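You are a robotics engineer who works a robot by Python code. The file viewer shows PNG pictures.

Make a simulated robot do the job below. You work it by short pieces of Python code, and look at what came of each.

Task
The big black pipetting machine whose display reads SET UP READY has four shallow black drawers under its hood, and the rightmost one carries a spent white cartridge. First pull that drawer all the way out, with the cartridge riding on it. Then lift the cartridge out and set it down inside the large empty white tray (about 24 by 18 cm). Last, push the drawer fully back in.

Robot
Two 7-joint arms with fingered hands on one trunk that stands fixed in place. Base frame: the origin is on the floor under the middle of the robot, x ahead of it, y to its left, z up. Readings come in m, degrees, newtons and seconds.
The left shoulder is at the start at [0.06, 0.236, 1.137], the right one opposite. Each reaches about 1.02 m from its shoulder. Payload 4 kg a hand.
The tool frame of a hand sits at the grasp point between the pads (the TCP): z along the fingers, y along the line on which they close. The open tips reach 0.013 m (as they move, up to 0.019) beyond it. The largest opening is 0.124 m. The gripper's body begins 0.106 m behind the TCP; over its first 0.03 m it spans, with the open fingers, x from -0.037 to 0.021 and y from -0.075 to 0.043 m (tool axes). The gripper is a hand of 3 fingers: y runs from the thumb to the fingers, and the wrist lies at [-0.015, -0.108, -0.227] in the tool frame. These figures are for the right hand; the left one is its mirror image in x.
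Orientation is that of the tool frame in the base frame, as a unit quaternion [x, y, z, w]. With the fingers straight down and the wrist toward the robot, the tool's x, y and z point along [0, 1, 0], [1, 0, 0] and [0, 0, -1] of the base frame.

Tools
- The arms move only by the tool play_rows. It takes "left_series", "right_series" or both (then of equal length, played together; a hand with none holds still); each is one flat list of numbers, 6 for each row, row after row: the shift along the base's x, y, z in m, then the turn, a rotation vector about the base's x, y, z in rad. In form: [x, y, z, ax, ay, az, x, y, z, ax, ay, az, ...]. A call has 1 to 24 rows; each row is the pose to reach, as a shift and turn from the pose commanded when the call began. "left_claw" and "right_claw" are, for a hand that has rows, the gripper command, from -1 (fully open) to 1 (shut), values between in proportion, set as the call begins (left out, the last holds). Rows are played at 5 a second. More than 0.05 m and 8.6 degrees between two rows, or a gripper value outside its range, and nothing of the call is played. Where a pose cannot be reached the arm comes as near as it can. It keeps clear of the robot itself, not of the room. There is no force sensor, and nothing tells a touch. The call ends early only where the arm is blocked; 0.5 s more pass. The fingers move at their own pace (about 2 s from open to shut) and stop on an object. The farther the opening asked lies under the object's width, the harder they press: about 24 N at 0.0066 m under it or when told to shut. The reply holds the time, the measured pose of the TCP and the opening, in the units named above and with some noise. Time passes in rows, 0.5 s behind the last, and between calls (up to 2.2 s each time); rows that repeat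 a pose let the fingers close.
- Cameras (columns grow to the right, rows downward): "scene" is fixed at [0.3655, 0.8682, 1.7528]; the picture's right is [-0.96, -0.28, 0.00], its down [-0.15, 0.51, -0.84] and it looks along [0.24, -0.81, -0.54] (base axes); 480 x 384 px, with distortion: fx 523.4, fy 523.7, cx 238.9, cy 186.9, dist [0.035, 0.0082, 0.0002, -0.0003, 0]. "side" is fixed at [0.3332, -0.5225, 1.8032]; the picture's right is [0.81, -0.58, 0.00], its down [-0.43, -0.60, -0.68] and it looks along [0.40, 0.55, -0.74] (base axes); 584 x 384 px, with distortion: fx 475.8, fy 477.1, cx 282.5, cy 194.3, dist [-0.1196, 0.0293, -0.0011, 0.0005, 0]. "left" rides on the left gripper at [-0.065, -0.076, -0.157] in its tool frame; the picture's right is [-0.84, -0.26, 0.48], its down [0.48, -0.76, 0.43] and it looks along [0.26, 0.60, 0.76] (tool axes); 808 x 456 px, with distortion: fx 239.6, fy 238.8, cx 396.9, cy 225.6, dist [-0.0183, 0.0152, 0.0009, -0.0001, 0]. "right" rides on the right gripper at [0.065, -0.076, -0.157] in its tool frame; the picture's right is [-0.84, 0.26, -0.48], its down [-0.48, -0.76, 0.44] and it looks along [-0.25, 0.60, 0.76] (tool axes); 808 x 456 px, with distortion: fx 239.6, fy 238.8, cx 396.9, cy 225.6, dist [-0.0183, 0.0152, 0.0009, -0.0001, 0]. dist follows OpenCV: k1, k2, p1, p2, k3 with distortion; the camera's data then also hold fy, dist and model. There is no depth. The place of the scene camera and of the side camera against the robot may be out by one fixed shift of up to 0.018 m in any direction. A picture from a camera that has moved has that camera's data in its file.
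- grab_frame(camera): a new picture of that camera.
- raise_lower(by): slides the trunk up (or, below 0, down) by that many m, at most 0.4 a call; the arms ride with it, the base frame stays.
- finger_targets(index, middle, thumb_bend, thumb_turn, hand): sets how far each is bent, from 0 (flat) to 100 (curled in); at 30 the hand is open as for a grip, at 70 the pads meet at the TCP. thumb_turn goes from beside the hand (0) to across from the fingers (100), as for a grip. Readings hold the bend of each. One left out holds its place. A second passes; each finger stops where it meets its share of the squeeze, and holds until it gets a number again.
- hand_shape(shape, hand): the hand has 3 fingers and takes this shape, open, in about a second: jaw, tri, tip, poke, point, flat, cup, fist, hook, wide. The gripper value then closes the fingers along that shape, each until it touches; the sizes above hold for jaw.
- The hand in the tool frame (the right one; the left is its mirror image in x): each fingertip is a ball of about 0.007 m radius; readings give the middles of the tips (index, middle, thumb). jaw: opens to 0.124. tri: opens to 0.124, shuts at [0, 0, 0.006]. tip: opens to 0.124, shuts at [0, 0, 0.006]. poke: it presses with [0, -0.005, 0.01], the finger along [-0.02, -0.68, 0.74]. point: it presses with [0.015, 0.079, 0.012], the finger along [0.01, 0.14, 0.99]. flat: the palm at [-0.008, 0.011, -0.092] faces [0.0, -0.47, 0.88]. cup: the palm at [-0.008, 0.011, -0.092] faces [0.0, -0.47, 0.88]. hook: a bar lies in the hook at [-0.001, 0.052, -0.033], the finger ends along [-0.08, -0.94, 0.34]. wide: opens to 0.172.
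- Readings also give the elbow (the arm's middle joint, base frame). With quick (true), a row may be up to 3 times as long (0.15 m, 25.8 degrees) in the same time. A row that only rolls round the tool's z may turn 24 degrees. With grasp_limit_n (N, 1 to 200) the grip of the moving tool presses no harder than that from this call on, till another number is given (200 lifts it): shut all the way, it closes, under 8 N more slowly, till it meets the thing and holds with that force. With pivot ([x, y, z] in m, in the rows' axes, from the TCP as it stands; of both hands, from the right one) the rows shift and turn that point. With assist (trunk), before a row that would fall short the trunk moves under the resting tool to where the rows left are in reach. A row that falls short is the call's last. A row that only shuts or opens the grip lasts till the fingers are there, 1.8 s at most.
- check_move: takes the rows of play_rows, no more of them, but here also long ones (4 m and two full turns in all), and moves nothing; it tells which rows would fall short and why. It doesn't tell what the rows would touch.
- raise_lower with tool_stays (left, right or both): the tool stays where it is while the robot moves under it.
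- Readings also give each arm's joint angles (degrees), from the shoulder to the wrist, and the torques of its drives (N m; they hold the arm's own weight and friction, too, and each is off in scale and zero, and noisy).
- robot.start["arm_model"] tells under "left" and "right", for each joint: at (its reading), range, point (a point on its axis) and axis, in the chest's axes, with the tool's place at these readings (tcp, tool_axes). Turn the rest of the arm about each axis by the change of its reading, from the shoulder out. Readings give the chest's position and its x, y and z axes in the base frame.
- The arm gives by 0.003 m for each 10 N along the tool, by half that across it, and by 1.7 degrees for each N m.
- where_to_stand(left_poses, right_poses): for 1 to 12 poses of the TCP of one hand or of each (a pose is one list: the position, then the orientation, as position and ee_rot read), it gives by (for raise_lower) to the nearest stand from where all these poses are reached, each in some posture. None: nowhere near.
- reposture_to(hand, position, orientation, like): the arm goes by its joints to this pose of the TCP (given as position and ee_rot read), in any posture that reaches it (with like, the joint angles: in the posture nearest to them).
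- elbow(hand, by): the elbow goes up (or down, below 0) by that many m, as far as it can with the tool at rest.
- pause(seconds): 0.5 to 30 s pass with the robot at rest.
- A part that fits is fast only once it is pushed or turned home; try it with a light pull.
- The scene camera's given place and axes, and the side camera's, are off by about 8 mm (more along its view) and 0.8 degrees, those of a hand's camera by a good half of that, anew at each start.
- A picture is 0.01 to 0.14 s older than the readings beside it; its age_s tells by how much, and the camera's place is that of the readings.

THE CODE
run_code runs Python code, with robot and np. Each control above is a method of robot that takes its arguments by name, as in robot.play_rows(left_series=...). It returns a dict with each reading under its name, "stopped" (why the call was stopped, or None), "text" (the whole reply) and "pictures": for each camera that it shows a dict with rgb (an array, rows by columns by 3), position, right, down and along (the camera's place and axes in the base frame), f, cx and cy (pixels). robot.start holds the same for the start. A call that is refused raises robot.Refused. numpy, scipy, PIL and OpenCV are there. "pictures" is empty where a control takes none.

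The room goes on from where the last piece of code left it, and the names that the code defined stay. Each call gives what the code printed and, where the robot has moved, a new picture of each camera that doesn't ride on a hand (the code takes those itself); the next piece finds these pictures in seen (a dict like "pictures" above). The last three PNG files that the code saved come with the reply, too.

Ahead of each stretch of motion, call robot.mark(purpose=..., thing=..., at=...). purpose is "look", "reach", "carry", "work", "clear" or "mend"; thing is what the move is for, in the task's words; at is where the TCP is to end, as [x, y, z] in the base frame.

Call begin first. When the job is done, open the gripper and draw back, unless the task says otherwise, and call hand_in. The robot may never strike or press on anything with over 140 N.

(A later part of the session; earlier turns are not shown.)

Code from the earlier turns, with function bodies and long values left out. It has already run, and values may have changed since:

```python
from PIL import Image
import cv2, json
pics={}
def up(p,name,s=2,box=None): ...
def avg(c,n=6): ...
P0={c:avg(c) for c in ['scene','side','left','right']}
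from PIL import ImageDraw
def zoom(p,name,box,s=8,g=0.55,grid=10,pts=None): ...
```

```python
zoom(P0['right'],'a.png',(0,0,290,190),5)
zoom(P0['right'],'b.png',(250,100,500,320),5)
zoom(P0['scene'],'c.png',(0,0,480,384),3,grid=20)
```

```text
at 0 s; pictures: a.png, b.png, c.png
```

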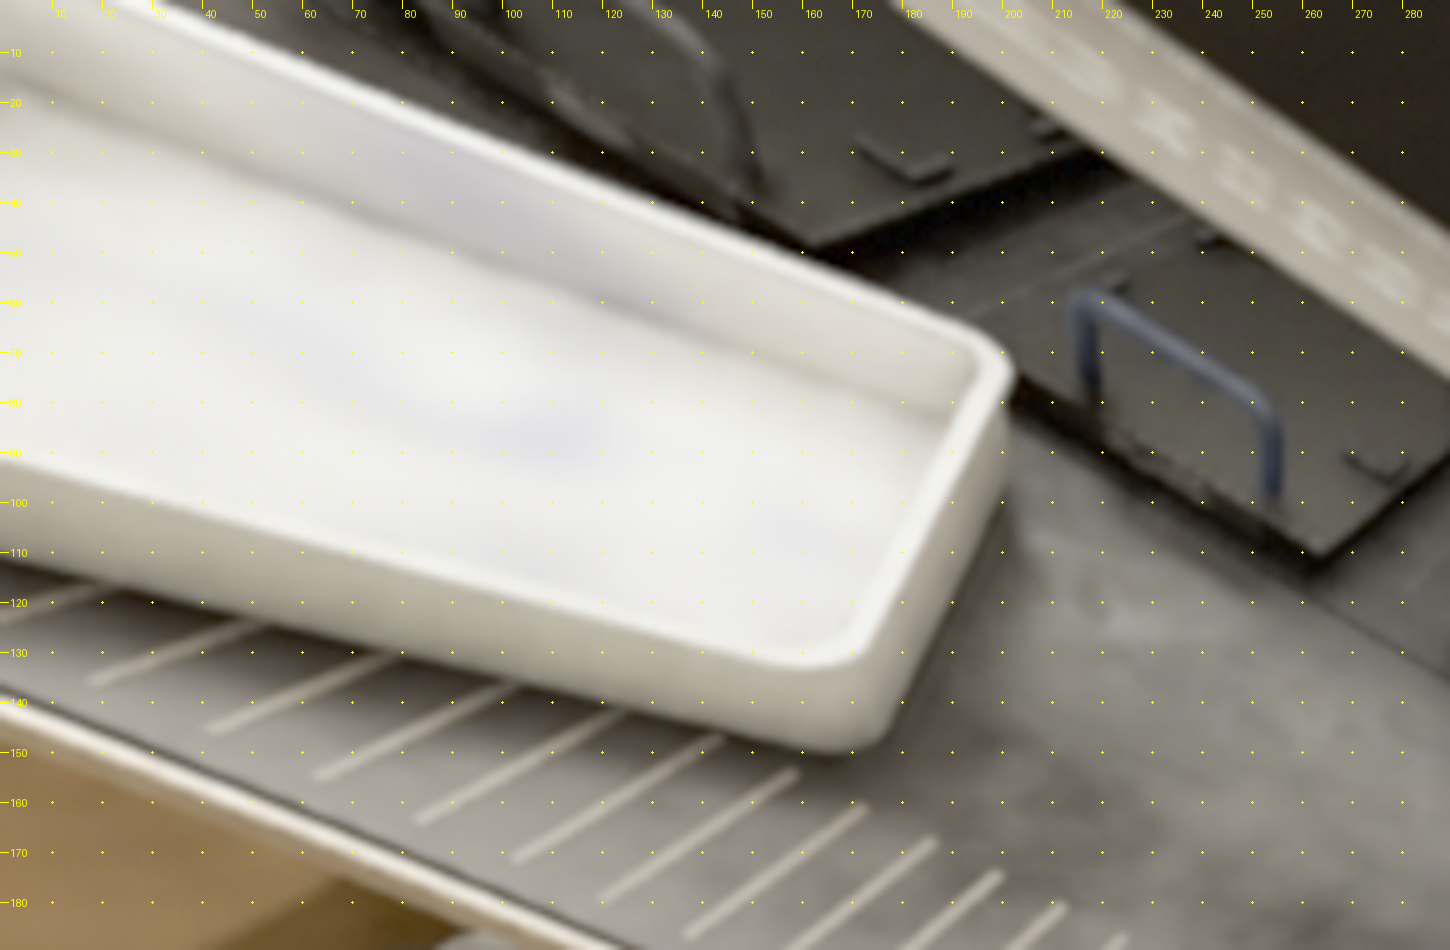

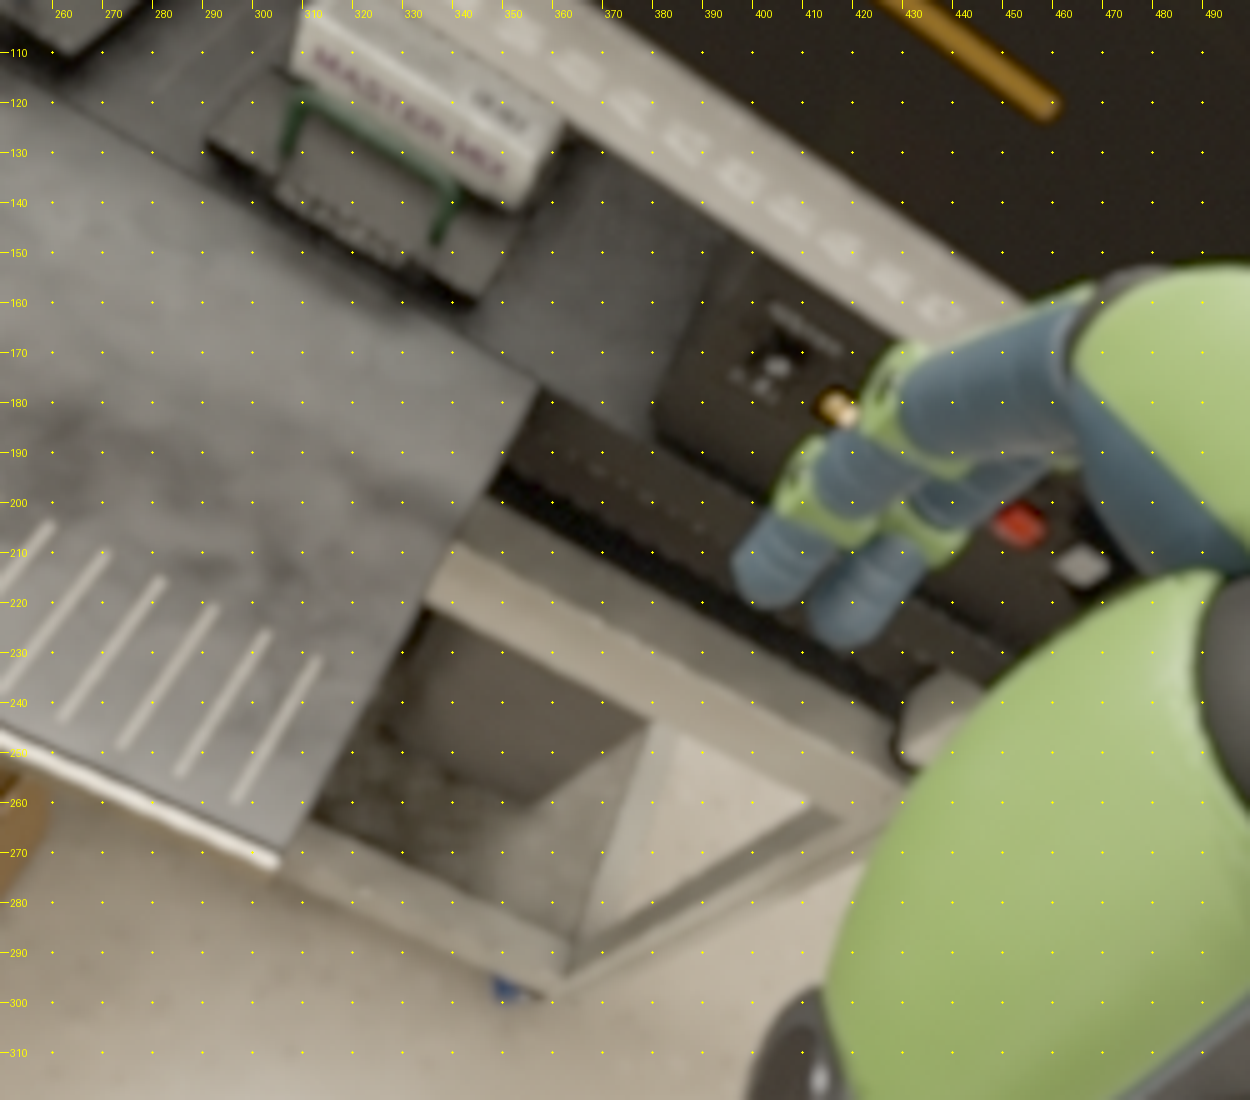

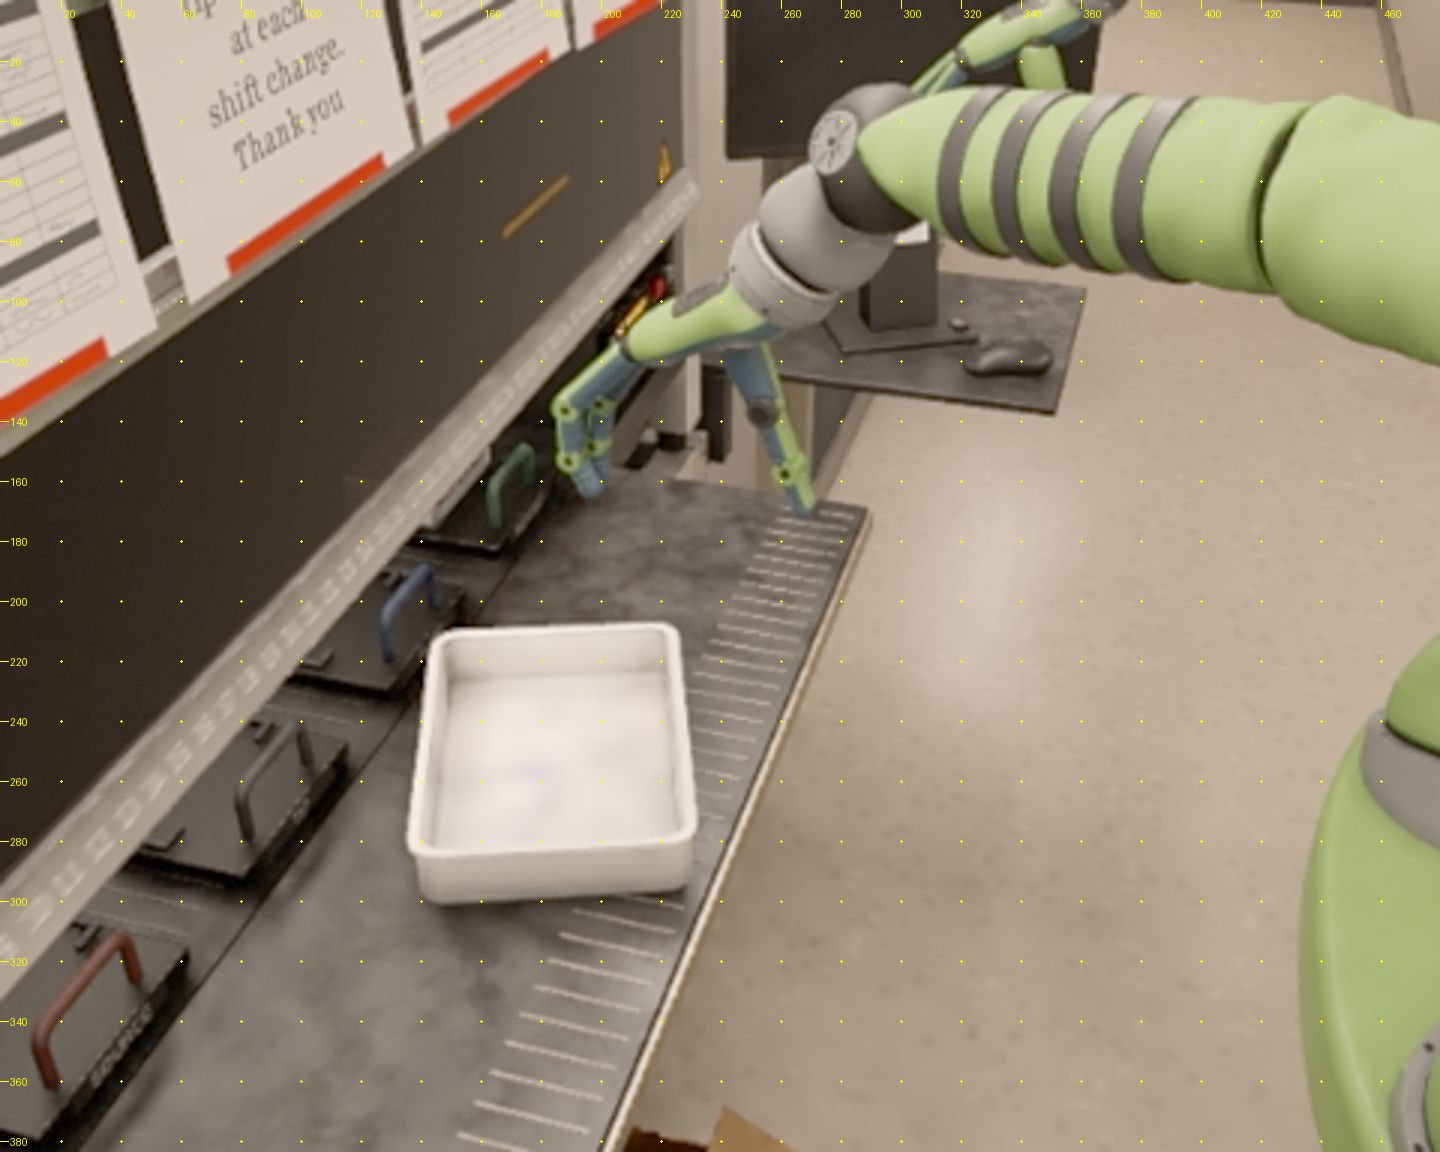

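```python
from scipy.spatial.transform import Rotation as Rot
from scipy.optimize import least_squares
def camR(p):
    M=np.array([p['right'],p['down'],p['along']],float)
    U,S,V=np.linalg.svd(M); return U@V
def proj(p,X):
    X=np.atleast_2d(np.array(X,float))
    c=(X-p['position'])@camR(p).T
    x=c[:,0]/c[:,2];y=c[:,1]/c[:,2]
    k1,k2,p1,p2,k3=p['dist'];r2=x*x+y*y
    f=1+k1*r2+k2*r2**2+k3*r2**3
    xd=x*f+2*p1*x*y+p2*(r2+2*x*x);yd=y*f+p1*(r2+2*y*y)+2*p2*x*y
    return np.c_[xd*p['f']+p['cx'],yd*p['fy']+p['cy']]
def ray(p,uv):
    K=np.array([[p['f'],0,p['cx']],[0,p['fy'],p['cy']],[0,0,1]])
    n=cv2.undistortPointsIter(np.array([[uv]],float),K,np.array(p['dist'],float),None,None,(3,50,1e-10))[0,0]
    d=camR(p).T@np.array([n[0],n[1],1]); return d/np.linalg.norm(d)
def tri(obs):
    A=np.zeros((3,3));b=np.zeros(3)
    for p,uv in obs:
        d=ray(p,uv);M=np.eye(3)-np.outer(d,d);A+=M;b+=M@p['position']
    return np.linalg.solve(A,b)
def onz(p,uv,z):
    d=ray(p,uv);return p['position']+d*(z-p['position'][2])/d[2]
def onx(p,uv,x):
    d=ray(p,uv);return p['position']+d*(x-p['position'][0])/d[0]
def adj(p,v):
    q=dict(p);R=Rot.from_rotvec(v[3:6]).as_matrix()
    q['position']=p['position']+v[:3]
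    for k in ['right','down','along']: q[k]=R@p[k]
    return q
obs={
'gfL':dict(side=(419.2,250),left=(540,126.5),right=(306.6,130),scene=(164.3,174.5)),
'gfR':dict(side=(448.4,277),left=(583.5,100.5),right=(336.4,148),scene=(176,160)),
'gtL':dict(side=(423.3,239.8),left=(539.5,110),right=(309.5,118.8),scene=(163.5,160.5)),
'gtR':dict(side=(452.5,263.5),left=(584.5,82.5),right=(340,137.5),scene=(174.5,148.8)),
'dFL':dict(side=(402.8,243.3),left=(528.5,140.3),right=(291,127.5),scene=(164.5,182.5)),
'dFR':dict(side=(456,291.3),left=(608,93),right=(345,159.2)),
'bfL':dict(side=(351.7,189.5),left=(443.5,183.5),right=(217.5,77),scene=(129,219.5)),
'bfR':dict(side=(376.2,211),left=(478.5,163),right=(254,98),scene=(144.5,201)),
'bFR':dict(side=(381,223.8),left=(496.5,160),right=(263.5,110),scene=(154.5,196.5)),
'kFR':dict(side=(320.5,168.5),left=(408.5,211.5),right=(162.5,48.5),scene=(115,248)),
'shRR':dict(side=(466.5,317),right=(357.7,176.3),left=(647,88)),
'shFR':dict(scene=(288.5,168.7),right=(304.5,269)),
'cTL':dict(left=(512.5,103.5),right=(310.3,101.5)),
'cTR':dict(left=(579.3,62),right=(356,130)),
'or1':dict(right=(397.5,75.5),scene=(167.5,78),side=(517,211)),
'or2':dict(right=(460,121.5),scene=(189,59)),
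'trBR':dict(side=(336,189.5),left=(449.5,190.5),right=(199.5,72.5),scene=(146,212)),
'trFR':dict(side=(293.5,242),left=(527.5,243.5),right=(166,131),scene=(223,209.5)),
'trBL':dict(side=(250,151),scene=(138.5,282)),
'trFL':dict(side=(204.5,195.5),scene=(229,277.5)),
}
fixed={'thumb':(np.array([0.544,0.054,1.2524]),dict(scene=(267.3,168.3),side=(190.2,161.8))),
       }
for k,o in obs.items():
    X=tri([(P0[c],uv) for c,uv in o.items()])
    print(k,X.round(4),{c:(proj(P0[c],X)[0]-uv).round(1).tolist() for c,uv in o.items()})
cams=['scene','side','left','right']
names=list(obs)
def res(v):
    C={c:adj(P0[c],v[6*i:6*i+6]) for i,c in enumerate(cams)}
    r=[]
    for i,c in enumerate(cams):
        sp,sr=(0.009,np.radians(.6)) if i<2 else (0.003,np.radians(.35))
        r+=list(v[6*i:6*i+3]/sp)+list(v[6*i+3:6*i+6]/sr)
    for j,k in enumerate(names):
        X=v[24+3*j:27+3*j]
        for c,uv in obs[k].items(): r+=list((proj(C[c],X)[0]-uv)/0.7)
    for k,(X,o) in fixed.items():
        for c,uv in o.items(): r+=list((proj(C[c],X)[0]-uv)/1.0)
    return np.array(r)
v0=np.r_[np.zeros(24),np.concatenate([tri([(P0[c],uv) for c,uv in obs[k].items()]) for k in names])]
s=least_squares(res,v0,loss='soft_l1')
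C0={c:adj(P0[c],s.x[6*i:6*i+6]) for i,c in enumerate(cams)}
CV={c:s.x[6*i:6*i+6] for i,c in enumerate(cams)}
for c in cams: print(c,CV[c][:3].round(4),np.degrees(CV[c][3:]).round(2))
PT={k:s.x[24+3*j:27+3*j] for j,k in enumerate(names)}
for k in names: print(k,PT[k].round(4),{c:(proj(C0[c],PT[k])[0]-uv).round(1).tolist() for c,uv in obs[k].items()})
```

```text
gfL [ 0.8906 -0.2232  1.0198] {'side': [-1.0, -0.7], 'left': [0.0, -5.4], 'right': [1.1, -0.9], 'scene': [2.4, 3.9]}
gfR [ 0.89   -0.3034  1.0207] {'side': [-0.8, -1.1], 'left': [0.5, -5.9], 'right': [1.0, -0.5], 'scene': [2.2, 3.8]}
gtL [ 0.8893 -0.2245  1.0591] {'side': [-0.9, -1.5], 'left': [1.1, -5.8], 'right': [1.8, -1.7], 'scene': [2.8, 5.0]}
gtR [ 0.8909 -0.3005  1.058 ] {'side': [-0.7, 0.3], 'left': [-0.0, -5.7], 'right': [1.0, -1.5], 'scene': [2.2, 3.7]}
dFL [ 0.8763 -0.1916  1.0167] {'side': [-0.8, 0.2], 'left': [-0.1, -4.5], 'right': [1.1, -2.0], 'scene': [2.6, 3.8]}
dFR [ 0.8787 -0.3344  1.0104] {'side': [-1.7, 1.3], 'left': [-1.7, -1.8], 'right': [0.4, 0.4]}
bfL [ 0.8898 -0.0141  1.0182] {'side': [-1.2, -0.2], 'left': [0.2, -3.8], 'right': [1.2, -2.5], 'scene': [2.8, 4.1]}
bfR [ 0.8892 -0.0946  1.0199] {'side': [-1.4, -0.1], 'left': [-0.0, -4.4], 'right': [1.0, -1.2], 'scene': [2.1, 3.5]}
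bFR [ 0.8757 -0.1252  1.0161] {'side': [-1.3, -0.2], 'left': [-0.3, -4.7], 'right': [1.1, -1.1], 'scene': [2.4, 3.5]}
kFR [0.8762 0.0828 1.0144] {'side': [-1.5, 0.2], 'left': [-0.7, -3.6], 'right': [1.5, -1.4], 'scene': [2.8, 3.3]}
shRR [ 0.8591 -0.382   0.9979] {'side': [-2.0, 1.8], 'right': [-0.4, 1.0], 'left': [-2.5, -3.8]}
shFR [ 0.5858 -0.3787  1.0105] {'scene': [1.7, 0.8], 'right': [1.6, -2.6]}
cTL [ 0.9357 -0.198   1.0566] {'left': [-0.2, -0.7], 'right': [-0.3, 0.5]}
cTR [ 0.9341 -0.3206  1.0587] {'left': [-0.5, -2.2], 'right': [-0.9, 1.2]}
or1 [ 0.9203 -0.3504  1.2437] {'right': [2.3, -1.8], 'scene': [1.5, 2.8], 'side': [0.6, -2.0]}
or2 [ 0.9204 -0.5035  1.2471] {'right': [2.2, -2.1], 'scene': [0.6, 2.0]}
trBR [ 0.8415 -0.0153  1.0487] {'side': [-0.3, 0.1], 'left': [-1.0, -4.1], 'right': [1.1, -2.6], 'scene': [3.8, 4.2]}
trFR [ 0.6792 -0.0757  1.0514] {'side': [-1.1, -0.0], 'left': [1.3, -5.5], 'right': [-1.0, -2.3], 'scene': [1.9, 2.7]}
trBL [0.7621 0.1975 1.0517] {'side': [1.5, -1.5], 'scene': [2.2, 1.4]}
trFL [0.6015 0.1343 1.0519] {'side': [0.7, -0.5], 'scene': [0.9, 0.4]}
scene [-0.0049  0.0008 -0.0047] [0.24 0.35 0.01]
side [-0.0004  0.0027  0.0042] [0.21 0.43 0.13]
left [-0.      0.0011  0.0035] [-0.02 -0.19  0.19]
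right [-0.0017  0.0017  0.0007] [ 0.55  0.06 -0.09]
gfL [ 0.8863 -0.2171  1.0187] {'side': [-0.1, -0.5], 'left': [0.1, -0.2], 'right': [0.1, 0.3], 'scene': [0.1, 0.4]}
gfR [ 0.886  -0.2972  1.0191] {'side': [0.0, -1.0], 'left': [0.2, -0.1], 'right': [0.0, 0.4], 'scene': [-0.0, 0.4]}
gtL [ 0.8859 -0.2181  1.0566] {'side': [0.0, -1.1], 'left': [0.6, 0.2], 'right': [0.6, -0.3], 'scene': [0.1, 1.9]}
gtR [ 0.8865 -0.2944  1.0573] {'side': [0.1, 0.4], 'left': [-0.0, 0.1], 'right': [-0.0, -0.8], 'scene': [0.1, -0.0]}
dFL [ 0.8719 -0.1855  1.0163] {'side': [0.2, 0.3], 'left': [-0.0, 0.3], 'right': [0.1, -0.9], 'scene': [0.3, 0.1]}
dFR [ 0.8728 -0.329   1.0172] {'side': [-0.1, -0.1], 'left': [0.1, 0.4], 'right': [0.5, -0.3]}
bfL [ 0.8854 -0.0081  1.0181] {'side': [0.0, 0.0], 'left': [0.4, 0.1], 'right': [0.2, -0.6], 'scene': [0.0, 0.3]}
bfR [ 0.8848 -0.0885  1.0196] {'side': [-0.3, 0.0], 'left': [0.1, -0.1], 'right': [-0.1, 0.3], 'scene': [-0.4, -0.2]}
bFR [ 0.8713 -0.1192  1.0157] {'side': [-0.2, 0.0], 'left': [-0.2, -0.2], 'right': [0.0, 0.4], 'scene': [-0.1, -0.2]}
kFR [0.8714 0.0892 1.0153] {'side': [-0.4, 0.2], 'left': [-0.9, 0.0], 'right': [0.0, 0.6], 'scene': [-0.3, -0.7]}
shRR [ 0.8534 -0.3761  1.0042] {'side': [-0.4, 0.4], 'right': [-0.2, 0.4], 'left': [-0.4, -1.3]}
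shFR [ 0.5812 -0.3728  1.0021] {'scene': [0.1, 0.0], 'right': [0.0, -0.0]}
cTL [ 0.9333 -0.1943  1.0621] {'left': [0.2, 0.4], 'right': [0.3, -0.4]}
cTR [ 0.9322 -0.3163  1.0628] {'left': [-0.1, -0.2], 'right': [-0.2, 0.3]}
or1 [ 0.9154 -0.3449  1.2397] {'right': [-0.2, 0.1], 'scene': [-0.1, -0.4], 'side': [0.0, 0.0]}
or2 [ 0.9139 -0.4986  1.2412] {'right': [-0.2, 0.2], 'scene': [-0.1, -0.6]}
trBR [ 0.8369 -0.0099  1.0487] {'side': [0.9, 0.5], 'left': [-0.7, 0.2], 'right': [0.1, -0.4], 'scene': [1.3, 0.2]}
trFR [ 0.6764 -0.0695  1.0494] {'side': [0.7, 0.6], 'left': [0.1, -0.1], 'right': [-1.3, 0.2], 'scene': [-1.0, -0.2]}
trBL [0.7532 0.2073 1.05  ] {'side': [0.4, -0.4], 'scene': [0.4, 0.2]}
trFL [0.5929 0.1451 1.0502] {'side': [-0.4, 0.3], 'scene': [-0.4, -0.2]}
at 0 s; pictures: none, as the robot has not moved
```

```python
def fitline(o,x0=(0.9,1.1)):
    # line along y (with little yaw fixed 0): unknown x,z
    def r(v):
        out=[]
        for c,uvs in o.items():
            for uv in uvs:
                d=ray(C0[c],uv);p=C0[c]['position']
                n=np.array([d[2],-d[0]]);n/=np.linalg.norm(n)
                out.append(n@(v-p[[0,2]]))
        return out
    s=least_squares(r,x0);return s.x.round(4),np.round(s.fun,4)
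print('strip lower',fitline(dict(left=[(480,116.3),(597,40),(375,184)],right=[(288,75.5),(389,141),(178,0.5)],side=[(397,200),(509,295),(293,110)],scene=[(110,207),(196,116)])))
print('strip upper',fitline(dict(left=[(480,82),(546,40)],right=[(332,75),(389,115)],side=[(433,200),(509,263),(319,110)],scene=[(110,186),(182,111)])))
print('shelf back',fitline(dict(left=[(517,159),(629,95)],right=[(270,123.5),(357.7,176.3)],side=[(380,235),(466.5,317)],scene=[(112,265),(172,187)])))
print('shelf front',fitline(dict(left=[(433,366.5),(569,313.5)],right=[(0,138),(250,243)],side=[(190,198),(262,289)],scene=[(229,309),(288.5,168.7)])))
zoom(P0['side'],'a.png',(400,160,584,384),5,g=0.4)
zoom(P0['left'],'b.png',(420,0,700,160),5,g=0.4)
```

```text
strip lower (array([0.8325, 1.1639]), array([ 0.0012,  0.0019,  0.0009, -0.002 , -0.0006, -0.0005,  0.0006,
        0.0023,  0.0041,  0.0017, -0.0097]))
strip upper (array([0.8448, 1.2033]), array([ 0.0011, -0.0021,  0.001 ,  0.    ,  0.0063,  0.0054,  0.004 ,
       -0.0062, -0.0095]))
shelf back (array([0.8539, 1.0066]), array([ 0.0002,  0.0006,  0.0005, -0.0009,  0.0009, -0.0006,  0.0009,
       -0.0016]))
shelf front (array([0.5793, 1.0055]), array([-0.0011,  0.001 , -0.0029,  0.002 , -0.0006, -0.0005,  0.0011,
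        0.001 ]))
at 0 s; pictures: a.png, b.png
```

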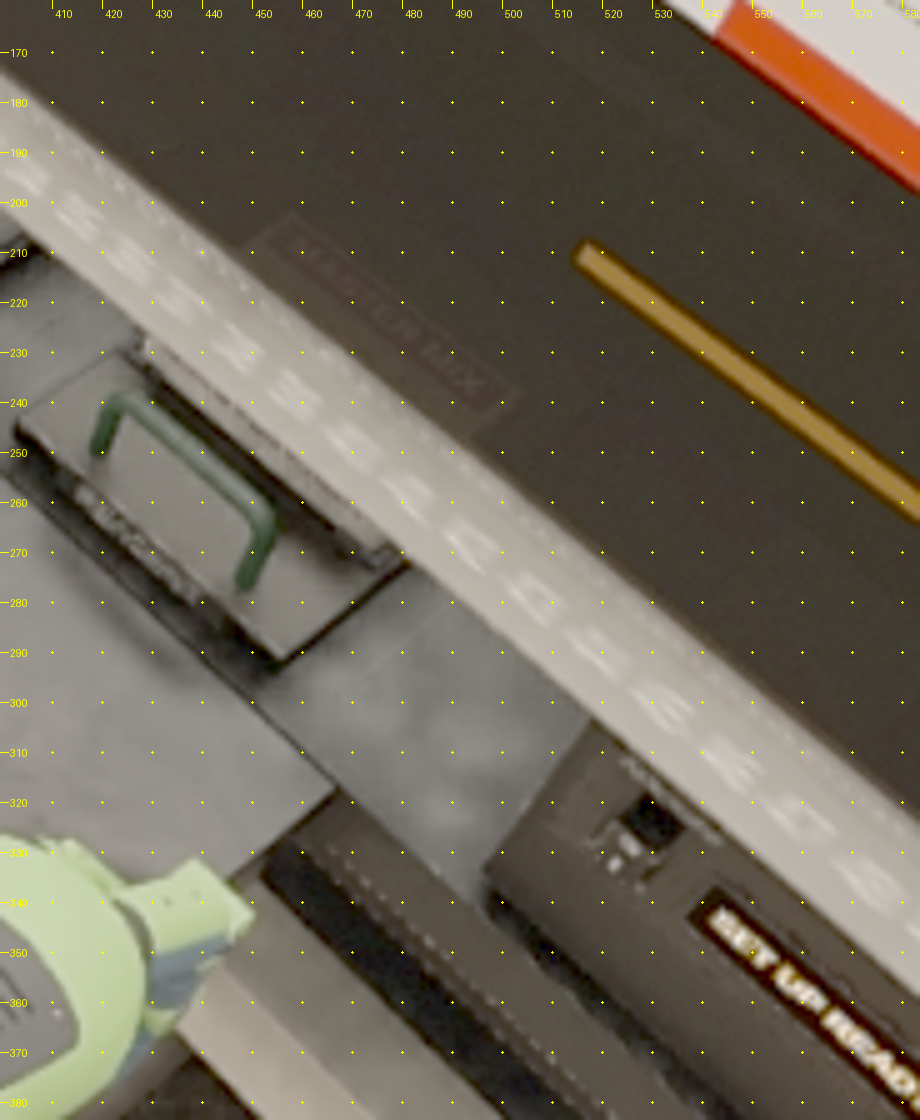

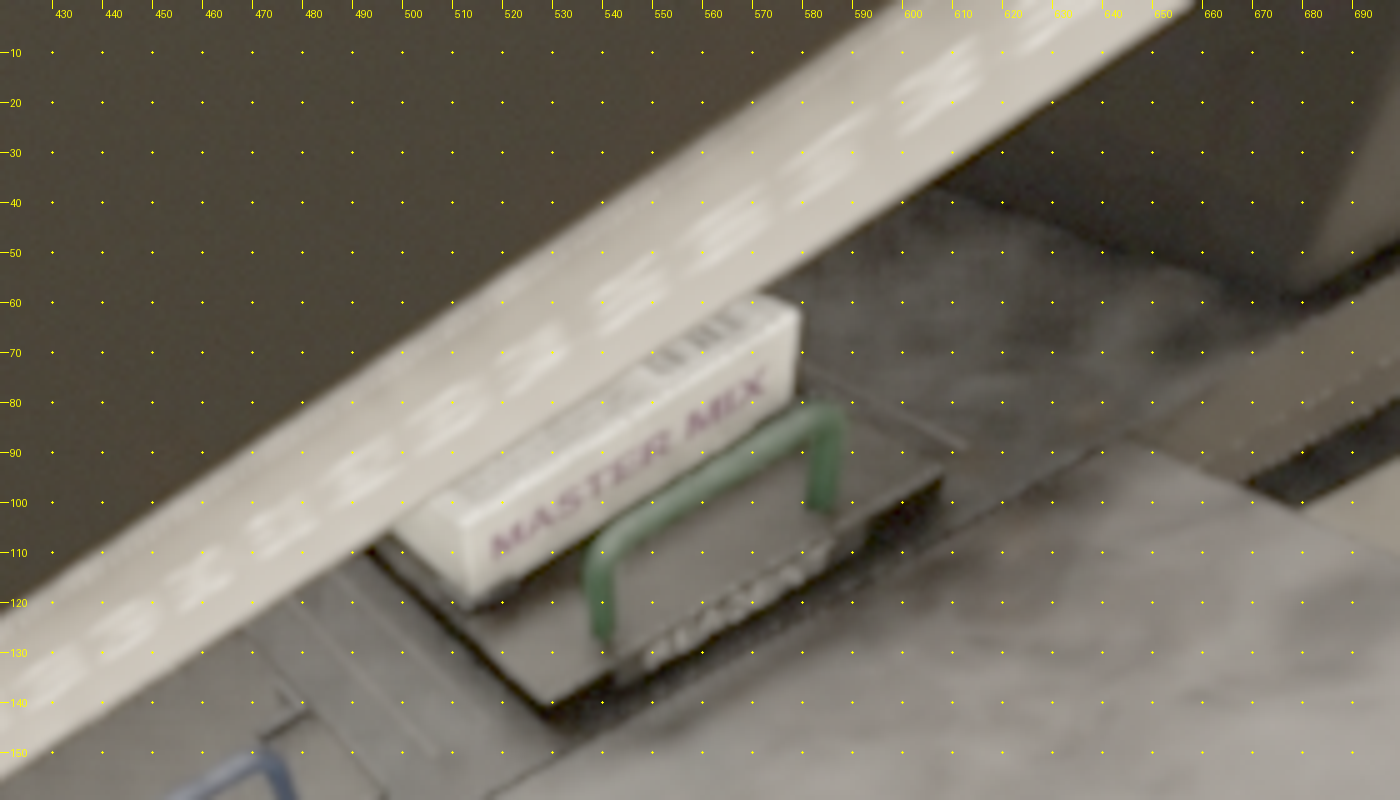

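```python
from scipy.ndimage import map_coordinates
def edgepts(p,a,b,n=20,w=5,sign=1):
    g=p['rgb'].astype(float).mean(2)
    a=np.array(a,float);b=np.array(b,float);t=(b-a)/np.linalg.norm(b-a);nn=np.array([-t[1],t[0]])
    out=[]
    for s_ in np.linspace(0,1,n):
        c=a+(b-a)*s_;ss=np.arange(-w,w+.01,.1)
        prof=np.mean([map_coordinates(g,[(c[1]+k*t[1]+ss*nn[1]),(c[0]+k*t[0]+ss*nn[0])],order=3,mode='nearest') for k in (-1,0,1)],0)
        gr=np.gradient(prof)*sign;i=np.argmax(gr)
        out.append(tuple(c+ss[i]*nn))
    return out
lo=dict(left=edgepts(P0['left'],(390,176),(490,110),sign=-1)+edgepts(P0['left'],(580,50),(650,5),sign=-1),
 right=edgepts(P0['right'],(190,8),(310,89),sign=-1)+edgepts(P0['right'],(368,128),(420,161),sign=-1),
 side=edgepts(P0['side'],(293,110),(420,221),sign=-1)+edgepts(P0['side'],(485,275),(580,362),sign=-1),
 scene=edgepts(P0['scene'],(10,322),(135,179),sign=-1))
x,r=fitline(lo);print(x,np.abs(r).max());print(r)
upp=dict(left=edgepts(P0['left'],(370,157),(580,10),sign=1),
 right=edgepts(P0['right'],(230,5),(440,150),sign=1),
 side=edgepts(P0['side'],(319,110),(580,322),sign=1),
 scene=edgepts(P0['scene'],(10,292),(182,108),sign=1,w=7))
x,r=fitline(upp);print(x,np.abs(r).max());print(r)
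print('cart back',onz(C0['side'],(457.5,202.5),1.062),onz(C0['side'],(503.5,238.5),1.062))
zoom(P0['scene'],'a.png',(170,10,340,185),6,g=0.8)
zoom(P0['side'],'b.png',(100,0,280,175),6,g=0.8)
```

```text
[0.8369 1.1615] 0.0023
[ 0.0001 -0.0003  0.0003  0.0003 -0.0001  0.0002  0.0002  0.0002  0.0004
  0.0004  0.0002  0.0003  0.0002  0.0004  0.0007  0.0005  0.0007  0.0008
  0.0007  0.0006  0.0007  0.0008  0.0007  0.0007  0.0008  0.0007  0.0006
  0.0008  0.0007  0.0006  0.0008  0.0007  0.0009  0.0008  0.0006  0.0008
  0.0008  0.0009  0.001   0.0009 -0.001  -0.0008 -0.001  -0.0008 -0.001
 -0.001  -0.0008 -0.0008 -0.001  -0.0011 -0.0005 -0.0006 -0.0005 -0.0006
 -0.0003 -0.0003 -0.0004 -0.0004 -0.0003 -0.0001 -0.0003 -0.0002 -0.0003
  0.     -0.      0.0001 -0.     -0.0001  0.     -0.0001  0.     -0.
  0.0001 -0.0002 -0.0001 -0.0002 -0.0001 -0.0001 -0.      0.0001 -0.0012
 -0.0012 -0.0008 -0.0009 -0.0013 -0.0006 -0.0009 -0.0009 -0.0004 -0.0005
 -0.0006 -0.0001  0.0002  0.0004  0.0005  0.0001  0.0006  0.0006  0.0006
  0.0009  0.0012  0.0012  0.0016  0.0017  0.0016  0.0013  0.0013  0.0014
  0.0009  0.0013  0.0015  0.0015  0.0016  0.0013  0.0015  0.0013  0.0015
  0.0016  0.0016  0.0017 -0.0016 -0.0015 -0.0019 -0.0013 -0.0015 -0.002
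 -0.0013 -0.0019 -0.0014 -0.0015 -0.0014 -0.0017 -0.0023 -0.0021 -0.0013
 -0.0014 -0.0011 -0.0011 -0.0016 -0.0009]
[0.8553 1.1965] 0.0151
[ 0.0003  0.0003  0.0003  0.0003  0.0002  0.0003  0.0003  0.0003  0.0004
  0.0004  0.0004  0.0003  0.0003  0.0003  0.0003  0.0005  0.0003  0.0004
  0.0004  0.0002 -0.0008 -0.0006 -0.0006 -0.0004 -0.0004 -0.0003 -0.0002
 -0.0005 -0.0002 -0.0002 -0.0002 -0.0002 -0.0001 -0.0005 -0.0002  0.
  0.0002  0.0002  0.0002  0.0002  0.0001  0.0001  0.0004  0.0004  0.0007
  0.0006  0.0009  0.001   0.0009  0.0012  0.0013  0.0013  0.0015  0.0015
  0.0016  0.0018  0.0021  0.0021  0.0021  0.0024 -0.0014 -0.0014 -0.0013
 -0.0012 -0.001  -0.001  -0.0009 -0.0009 -0.0006 -0.0007 -0.0006 -0.0002
 -0.0005 -0.0002 -0.0003  0.      0.0002  0.0005  0.0009 -0.0151]
cart back [ 1.01215611 -0.19767893  1.062     ] [ 1.01349695 -0.31768447  1.062     ]
at 0 s; pictures: a.png, b.png
```

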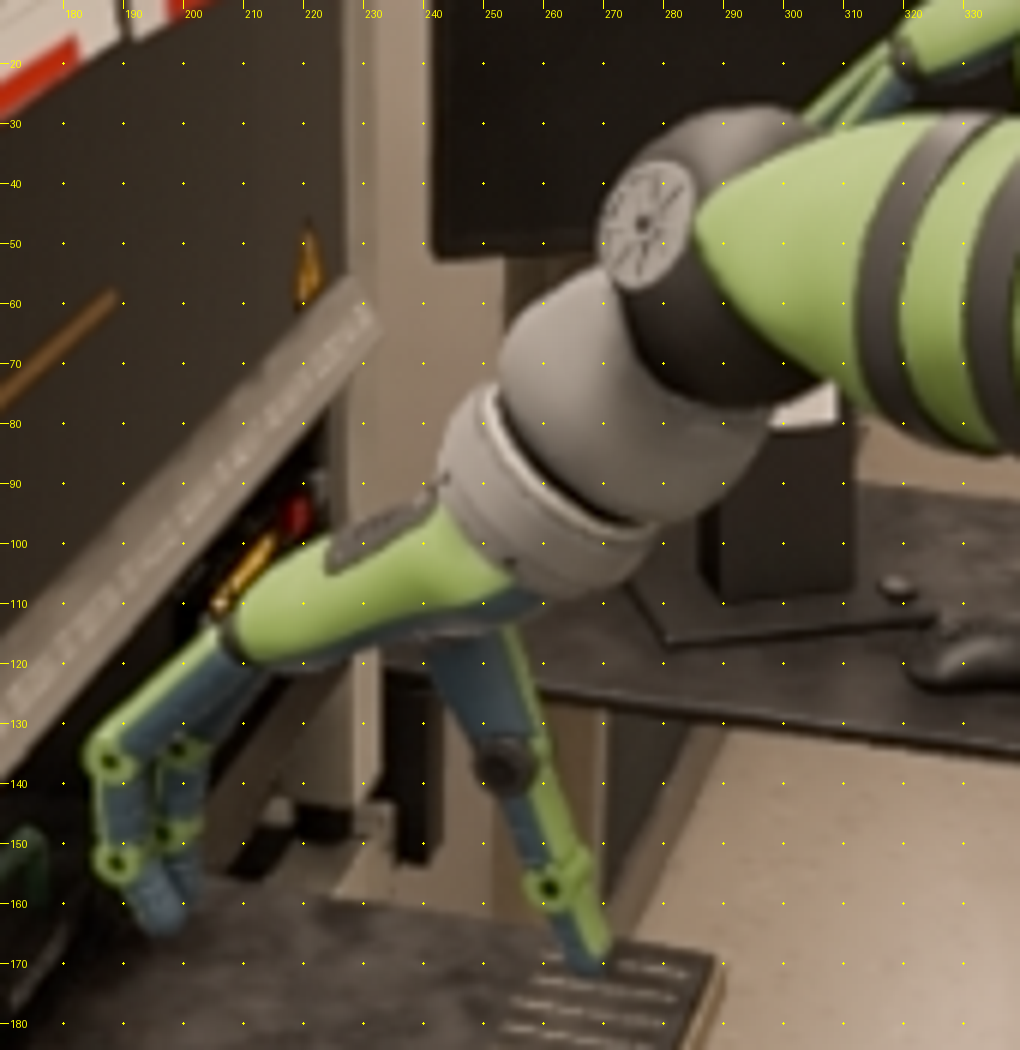

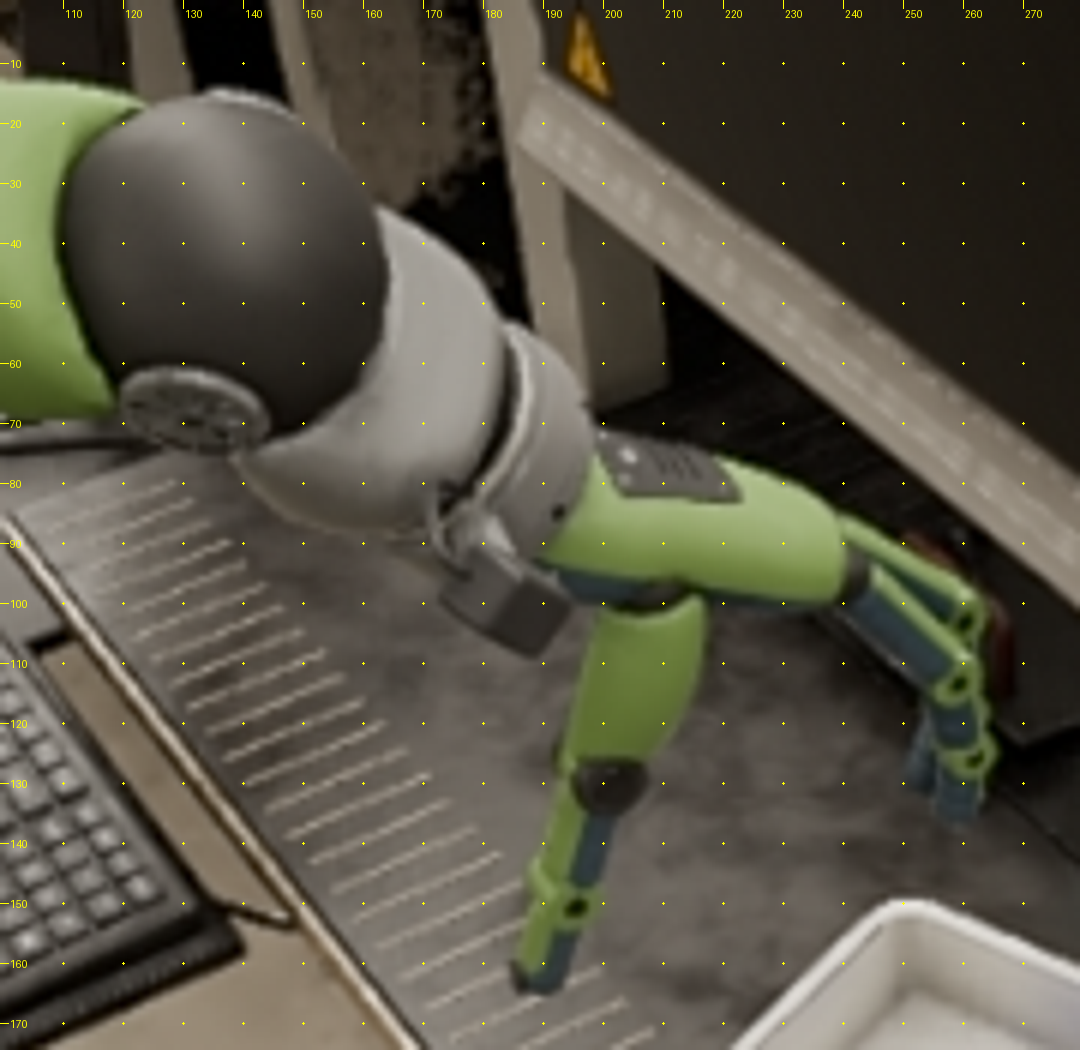

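```python
def ony(p,uv,y):
    d=ray(p,uv);return p['position']+d*(y-p['position'][1])/d[1]
Lp=np.array(robot.start['left_position']);LR=Rot.from_quat(robot.start['left_ee_rot'])
def tool(X): return LR.inv().apply(X-Lp).round(3)
for n,uv,y in [('PIP',(187.7,136.2),.078),('DIP',(189,153.3),.074),('MCP',(208,116.5),.075),('tip',(196,162),.0627),('tIP',(261,157.5),.06),('tMP',(253,137.5),.055),('back1',(225,99),.062),('back2',(242,91),.065),('fl1',(244,80),.068),('fl2',(275,104),.068),('w',(277,47),.1)]:
    print(n,tool(ony(C0['scene'],uv,y)))
print('idx PIP',tool(tri([(C0['scene'],(199,134.3)),(C0['side'],(259.3,113.3))])))
print('idx DIP',tool(tri([(C0['scene'],(196.5,148.3)),(C0['side'],(261.8,126))])))
print('tIP',tool(tri([(C0['scene'],(261,157.5)),(C0['side'],(195.5,150.5))])))
print('tMP',tool(tri([(C0['scene'],(253,137.5)),(C0['side'],(201,130))])))
print('MCP',tool(ony(C0['side'],(242,96),.04)))
print('cam',tool(ony(C0['side'],(188,109),-.02)),tool(ony(C0['side'],(173,100),-.02)),tool(ony(C0['side'],(194.5,100),-.02)))
def Rpitch(th,yaw=0):
    th=np.radians(th)
    M=np.array([[0,1,0],[np.cos(th),0,np.sin(th)],[np.sin(th),0,-np.cos(th)]]).T
    return Rot.from_euler('z',yaw,degrees=True)*Rot.from_matrix(M)
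def Rshake(pitch,yaw):
    M=np.array([[0,0,1],[0,-1,0],[1,0,0]]).T
    return Rot.from_euler('z',yaw,degrees=True)*Rot.from_euler('y',pitch,degrees=True)*Rot.from_matrix(M)
for th in (45,55,60,65):
    q=Rpitch(th).as_quat().tolist()
    print(th,robot.where_to_stand(right_poses=[[0.886,-0.257,1.06]+q,[0.66,-0.257,1.06]+q])['text'])
for pt,yw in ((20,0),(25,25),(35,25)):
    q=Rshake(pt,yw).as_quat().tolist()
    print(pt,yw,robot.where_to_stand(right_poses=[[0.886,-0.297,1.04]+q,[0.66,-0.297,1.04]+q])['text'])
```

```text
PIP [ 0.024  0.077 -0.055]
DIP [ 0.02   0.078 -0.017]
MCP [ 0.021  0.038 -0.098]
tip [0.009 0.07  0.006]
tIP [ 0.006 -0.057 -0.023]
tMP [ 0.001 -0.04  -0.058]
back1 [ 0.008  0.01  -0.129]
back2 [ 0.011 -0.021 -0.149]
fl1 [ 0.014 -0.025 -0.17 ]
fl2 [ 0.014 -0.08  -0.134]
w [ 0.046 -0.086 -0.242]
idx PIP [-0.011  0.069 -0.042]
idx DIP [-0.01   0.074 -0.012]
tIP [-0.003 -0.056 -0.017]
tMP [-0.004 -0.04  -0.055]
MCP [-0.014  0.035 -0.094]
cam [-0.074 -0.085 -0.159] [-0.074 -0.103 -0.182] [-0.074 -0.073 -0.169]
45 by: 0.0
55 by: 0.0
60 by: 0.0
65 by: 0.0
20 0 by: 0.0
25 25 by: 0.0
35 25 by: 0.0
at 0 s; pictures: scene, side
```

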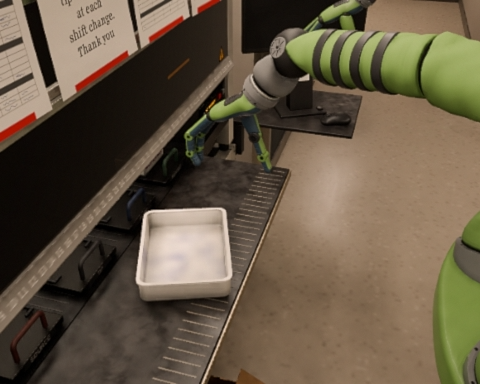

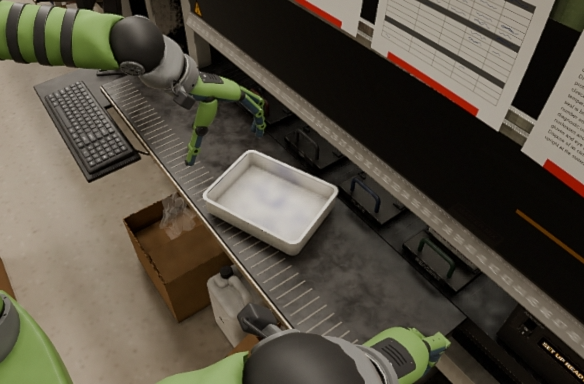

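```python
from scipy.spatial.transform import Slerp
from scipy.interpolate import CubicSpline, PchipInterpolator
rs=[robot.grab_frame(camera='scene') for i in range(8)]
print(rs[0].keys())
CMD={}
for h in ('left','right'):
    try:
        pp=np.array([r[h+'_position'] for r in rs]);print(pp.mean(0),pp.std(0))
        print(np.array([r[h+'_joint torques'] for r in rs]).std(0))
        CMD[h]=(pp.mean(0),Rpitch(0))
    except Exception as e:
        print(e);CMD[h]=(np.array(robot.start[h+'_position']),Rpitch(0))
def ease(n,kind='s'):
    t=np.arange(1,n+1)/n
    if kind=='s': return t*t*(3-2*t)
    if kind=='l': return t
    if kind=='t':
        a=0.25;v=1/(1-a)
        return np.where(t<a,v*t*t/(2*a),np.where(t>1-a,1-v*(1-t)**2/(2*a),v*(t-a/2)))
def path(h,way,n,kind='s'):
    p0,R0=CMD[h]
    Ps=np.array([p0]+[np.array(w[0],float) for w in way]);Rs=[R0]+[w[1] for w in way]
    rv=np.array([(R*R0.inv()).as_rotvec() for R in Rs])
    d=[0]+[max(np.linalg.norm(Ps[i+1]-Ps[i]),(Rs[i+1]*Rs[i].inv()).magnitude()*0.3,1e-4) for i in range(len(way))]
    s=np.cumsum(d);s/=s[-1]
    Y=np.c_[Ps-p0,rv]
    f=PchipInterpolator(s,Y)
    return f(ease(n,kind))
def poses(h,rows):
    p0,R0=CMD[h]
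    return [(p0+r[:3],Rot.from_rotvec(r[3:])*R0) for r in rows]
LOG=[]
def show(r,hs=('right',)):
    print('t',r['t'],'stopped',r['stopped'])
    for h in hs:
        e=np.array(r[h+'_position'])-CMD[h][0];er=np.degrees((Rot.from_quat(r[h+'_ee_rot'])*CMD[h][1].inv()).as_rotvec())
        print(h,r[h+'_position'],'err mm',(e*1000).round(1),'deg',er.round(2),'gap',r[h+'_finger_gap'],'bend',r[h+'_bend'])
        print('  tips',r[h+'_fingertips'],'\n  q',r[h+'_joint angles'],'tau',r[h+'_joint torques'],'elbow',r[h+'_elbow'],'chest',r['chest position'])
def play(right=None,left=None,**kw):
    a=dict(kw)
    if right is not None:a['right_series']=np.array(right).ravel().tolist()
    if left is not None:a['left_series']=np.array(left).ravel().tolist()
    r=robot.play_rows(**a);LOG.append(r)
    for h,rows in (('right',right),('left',left)):
        if rows is not None: CMD[h]=poses(h,np.array(rows))[-1]
    if r['stopped']: print(r['text'])
    show(r,[h for h,x in (('right',right),('left',left)) if x is not None])
    return r
def claw(g): return float(np.clip(1-2*g/0.124,-1,1))
TH=62
rows=path('right',[([0.79,-0.257,1.085],Rpitch(TH))],16)
ext=np.array([np.r_[np.array(p)-CMD['right'][0],rows[-1][3:]] for p in ([0.89,-0.257,1.057],[0.75,-0.257,1.057],[0.62,-0.257,1.057])])
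print(robot.check_move(right_series=np.r_[rows,ext].ravel().tolist())['text'])
```

```text
dict_keys(['stopped', 'text', 'taken', 'pictures'])
'left_position'
'right_position'
every row is in reach
right fingertips at the last pose, as now bent (base frame): [[0.654, -0.248, 1.117], [0.654, -0.265, 1.117], [0.587, -0.256, 0.997]]
at 0 s; pictures: scene, side
```

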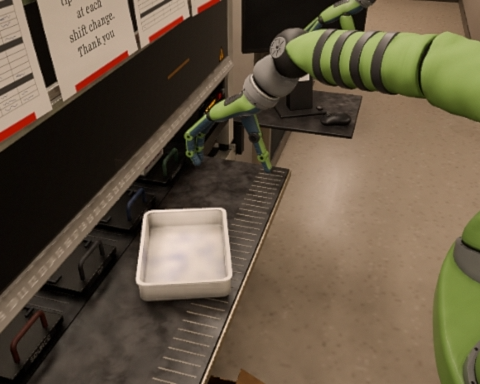

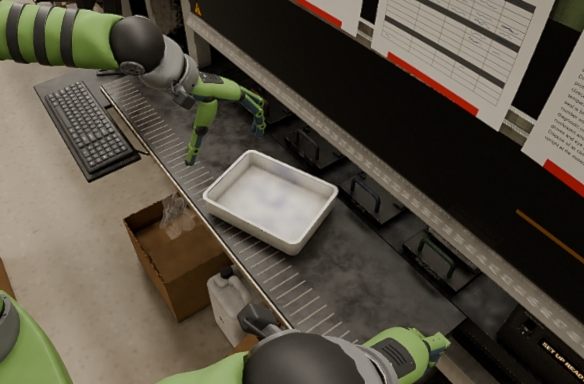

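```python
robot.mark(purpose='reach',thing='handle of the rightmost drawer',at=[0.89,-0.257,1.057])
rows=path('right',[([0.80,-0.257,1.08],Rpitch(TH))],16)
r=play(right=rows,right_claw=claw(0.046))
P1={c:avg(c) for c in ['scene','side','left','right']}
zoom(P1['right'],'a.png',(0,0,808,456),2,g=0.6,grid=20)
zoom(P1['left'],'b.png',(450,0,808,300),4,g=0.6,grid=20)
```

```text
t 5.6 stopped None
right [0.7983, -0.2569, 1.0801] err mm [-1.7  0.1  0.1] deg [-0.08  0.24  0.14] gap 0.0443 bend [55.0, 55.0, 57.0, 100.0]
  tips [[0.0073, 0.0294, 0.0052], [-0.0089, 0.0292, 0.0041], [-0.0002, -0.0296, 0.0075]] 
  q [34.0, 45.5, 35.8, 113.4, -14.0, -67.0, -38.3] tau [-6.43, -22.49, 8.04, -3.8, -0.62, -0.93, 0.13] elbow [0.3242, -0.4656, 1.3272] chest [0.0015, -0.0006, 1.1371]
at 6 s; pictures: scene, side, a.png, b.png
```

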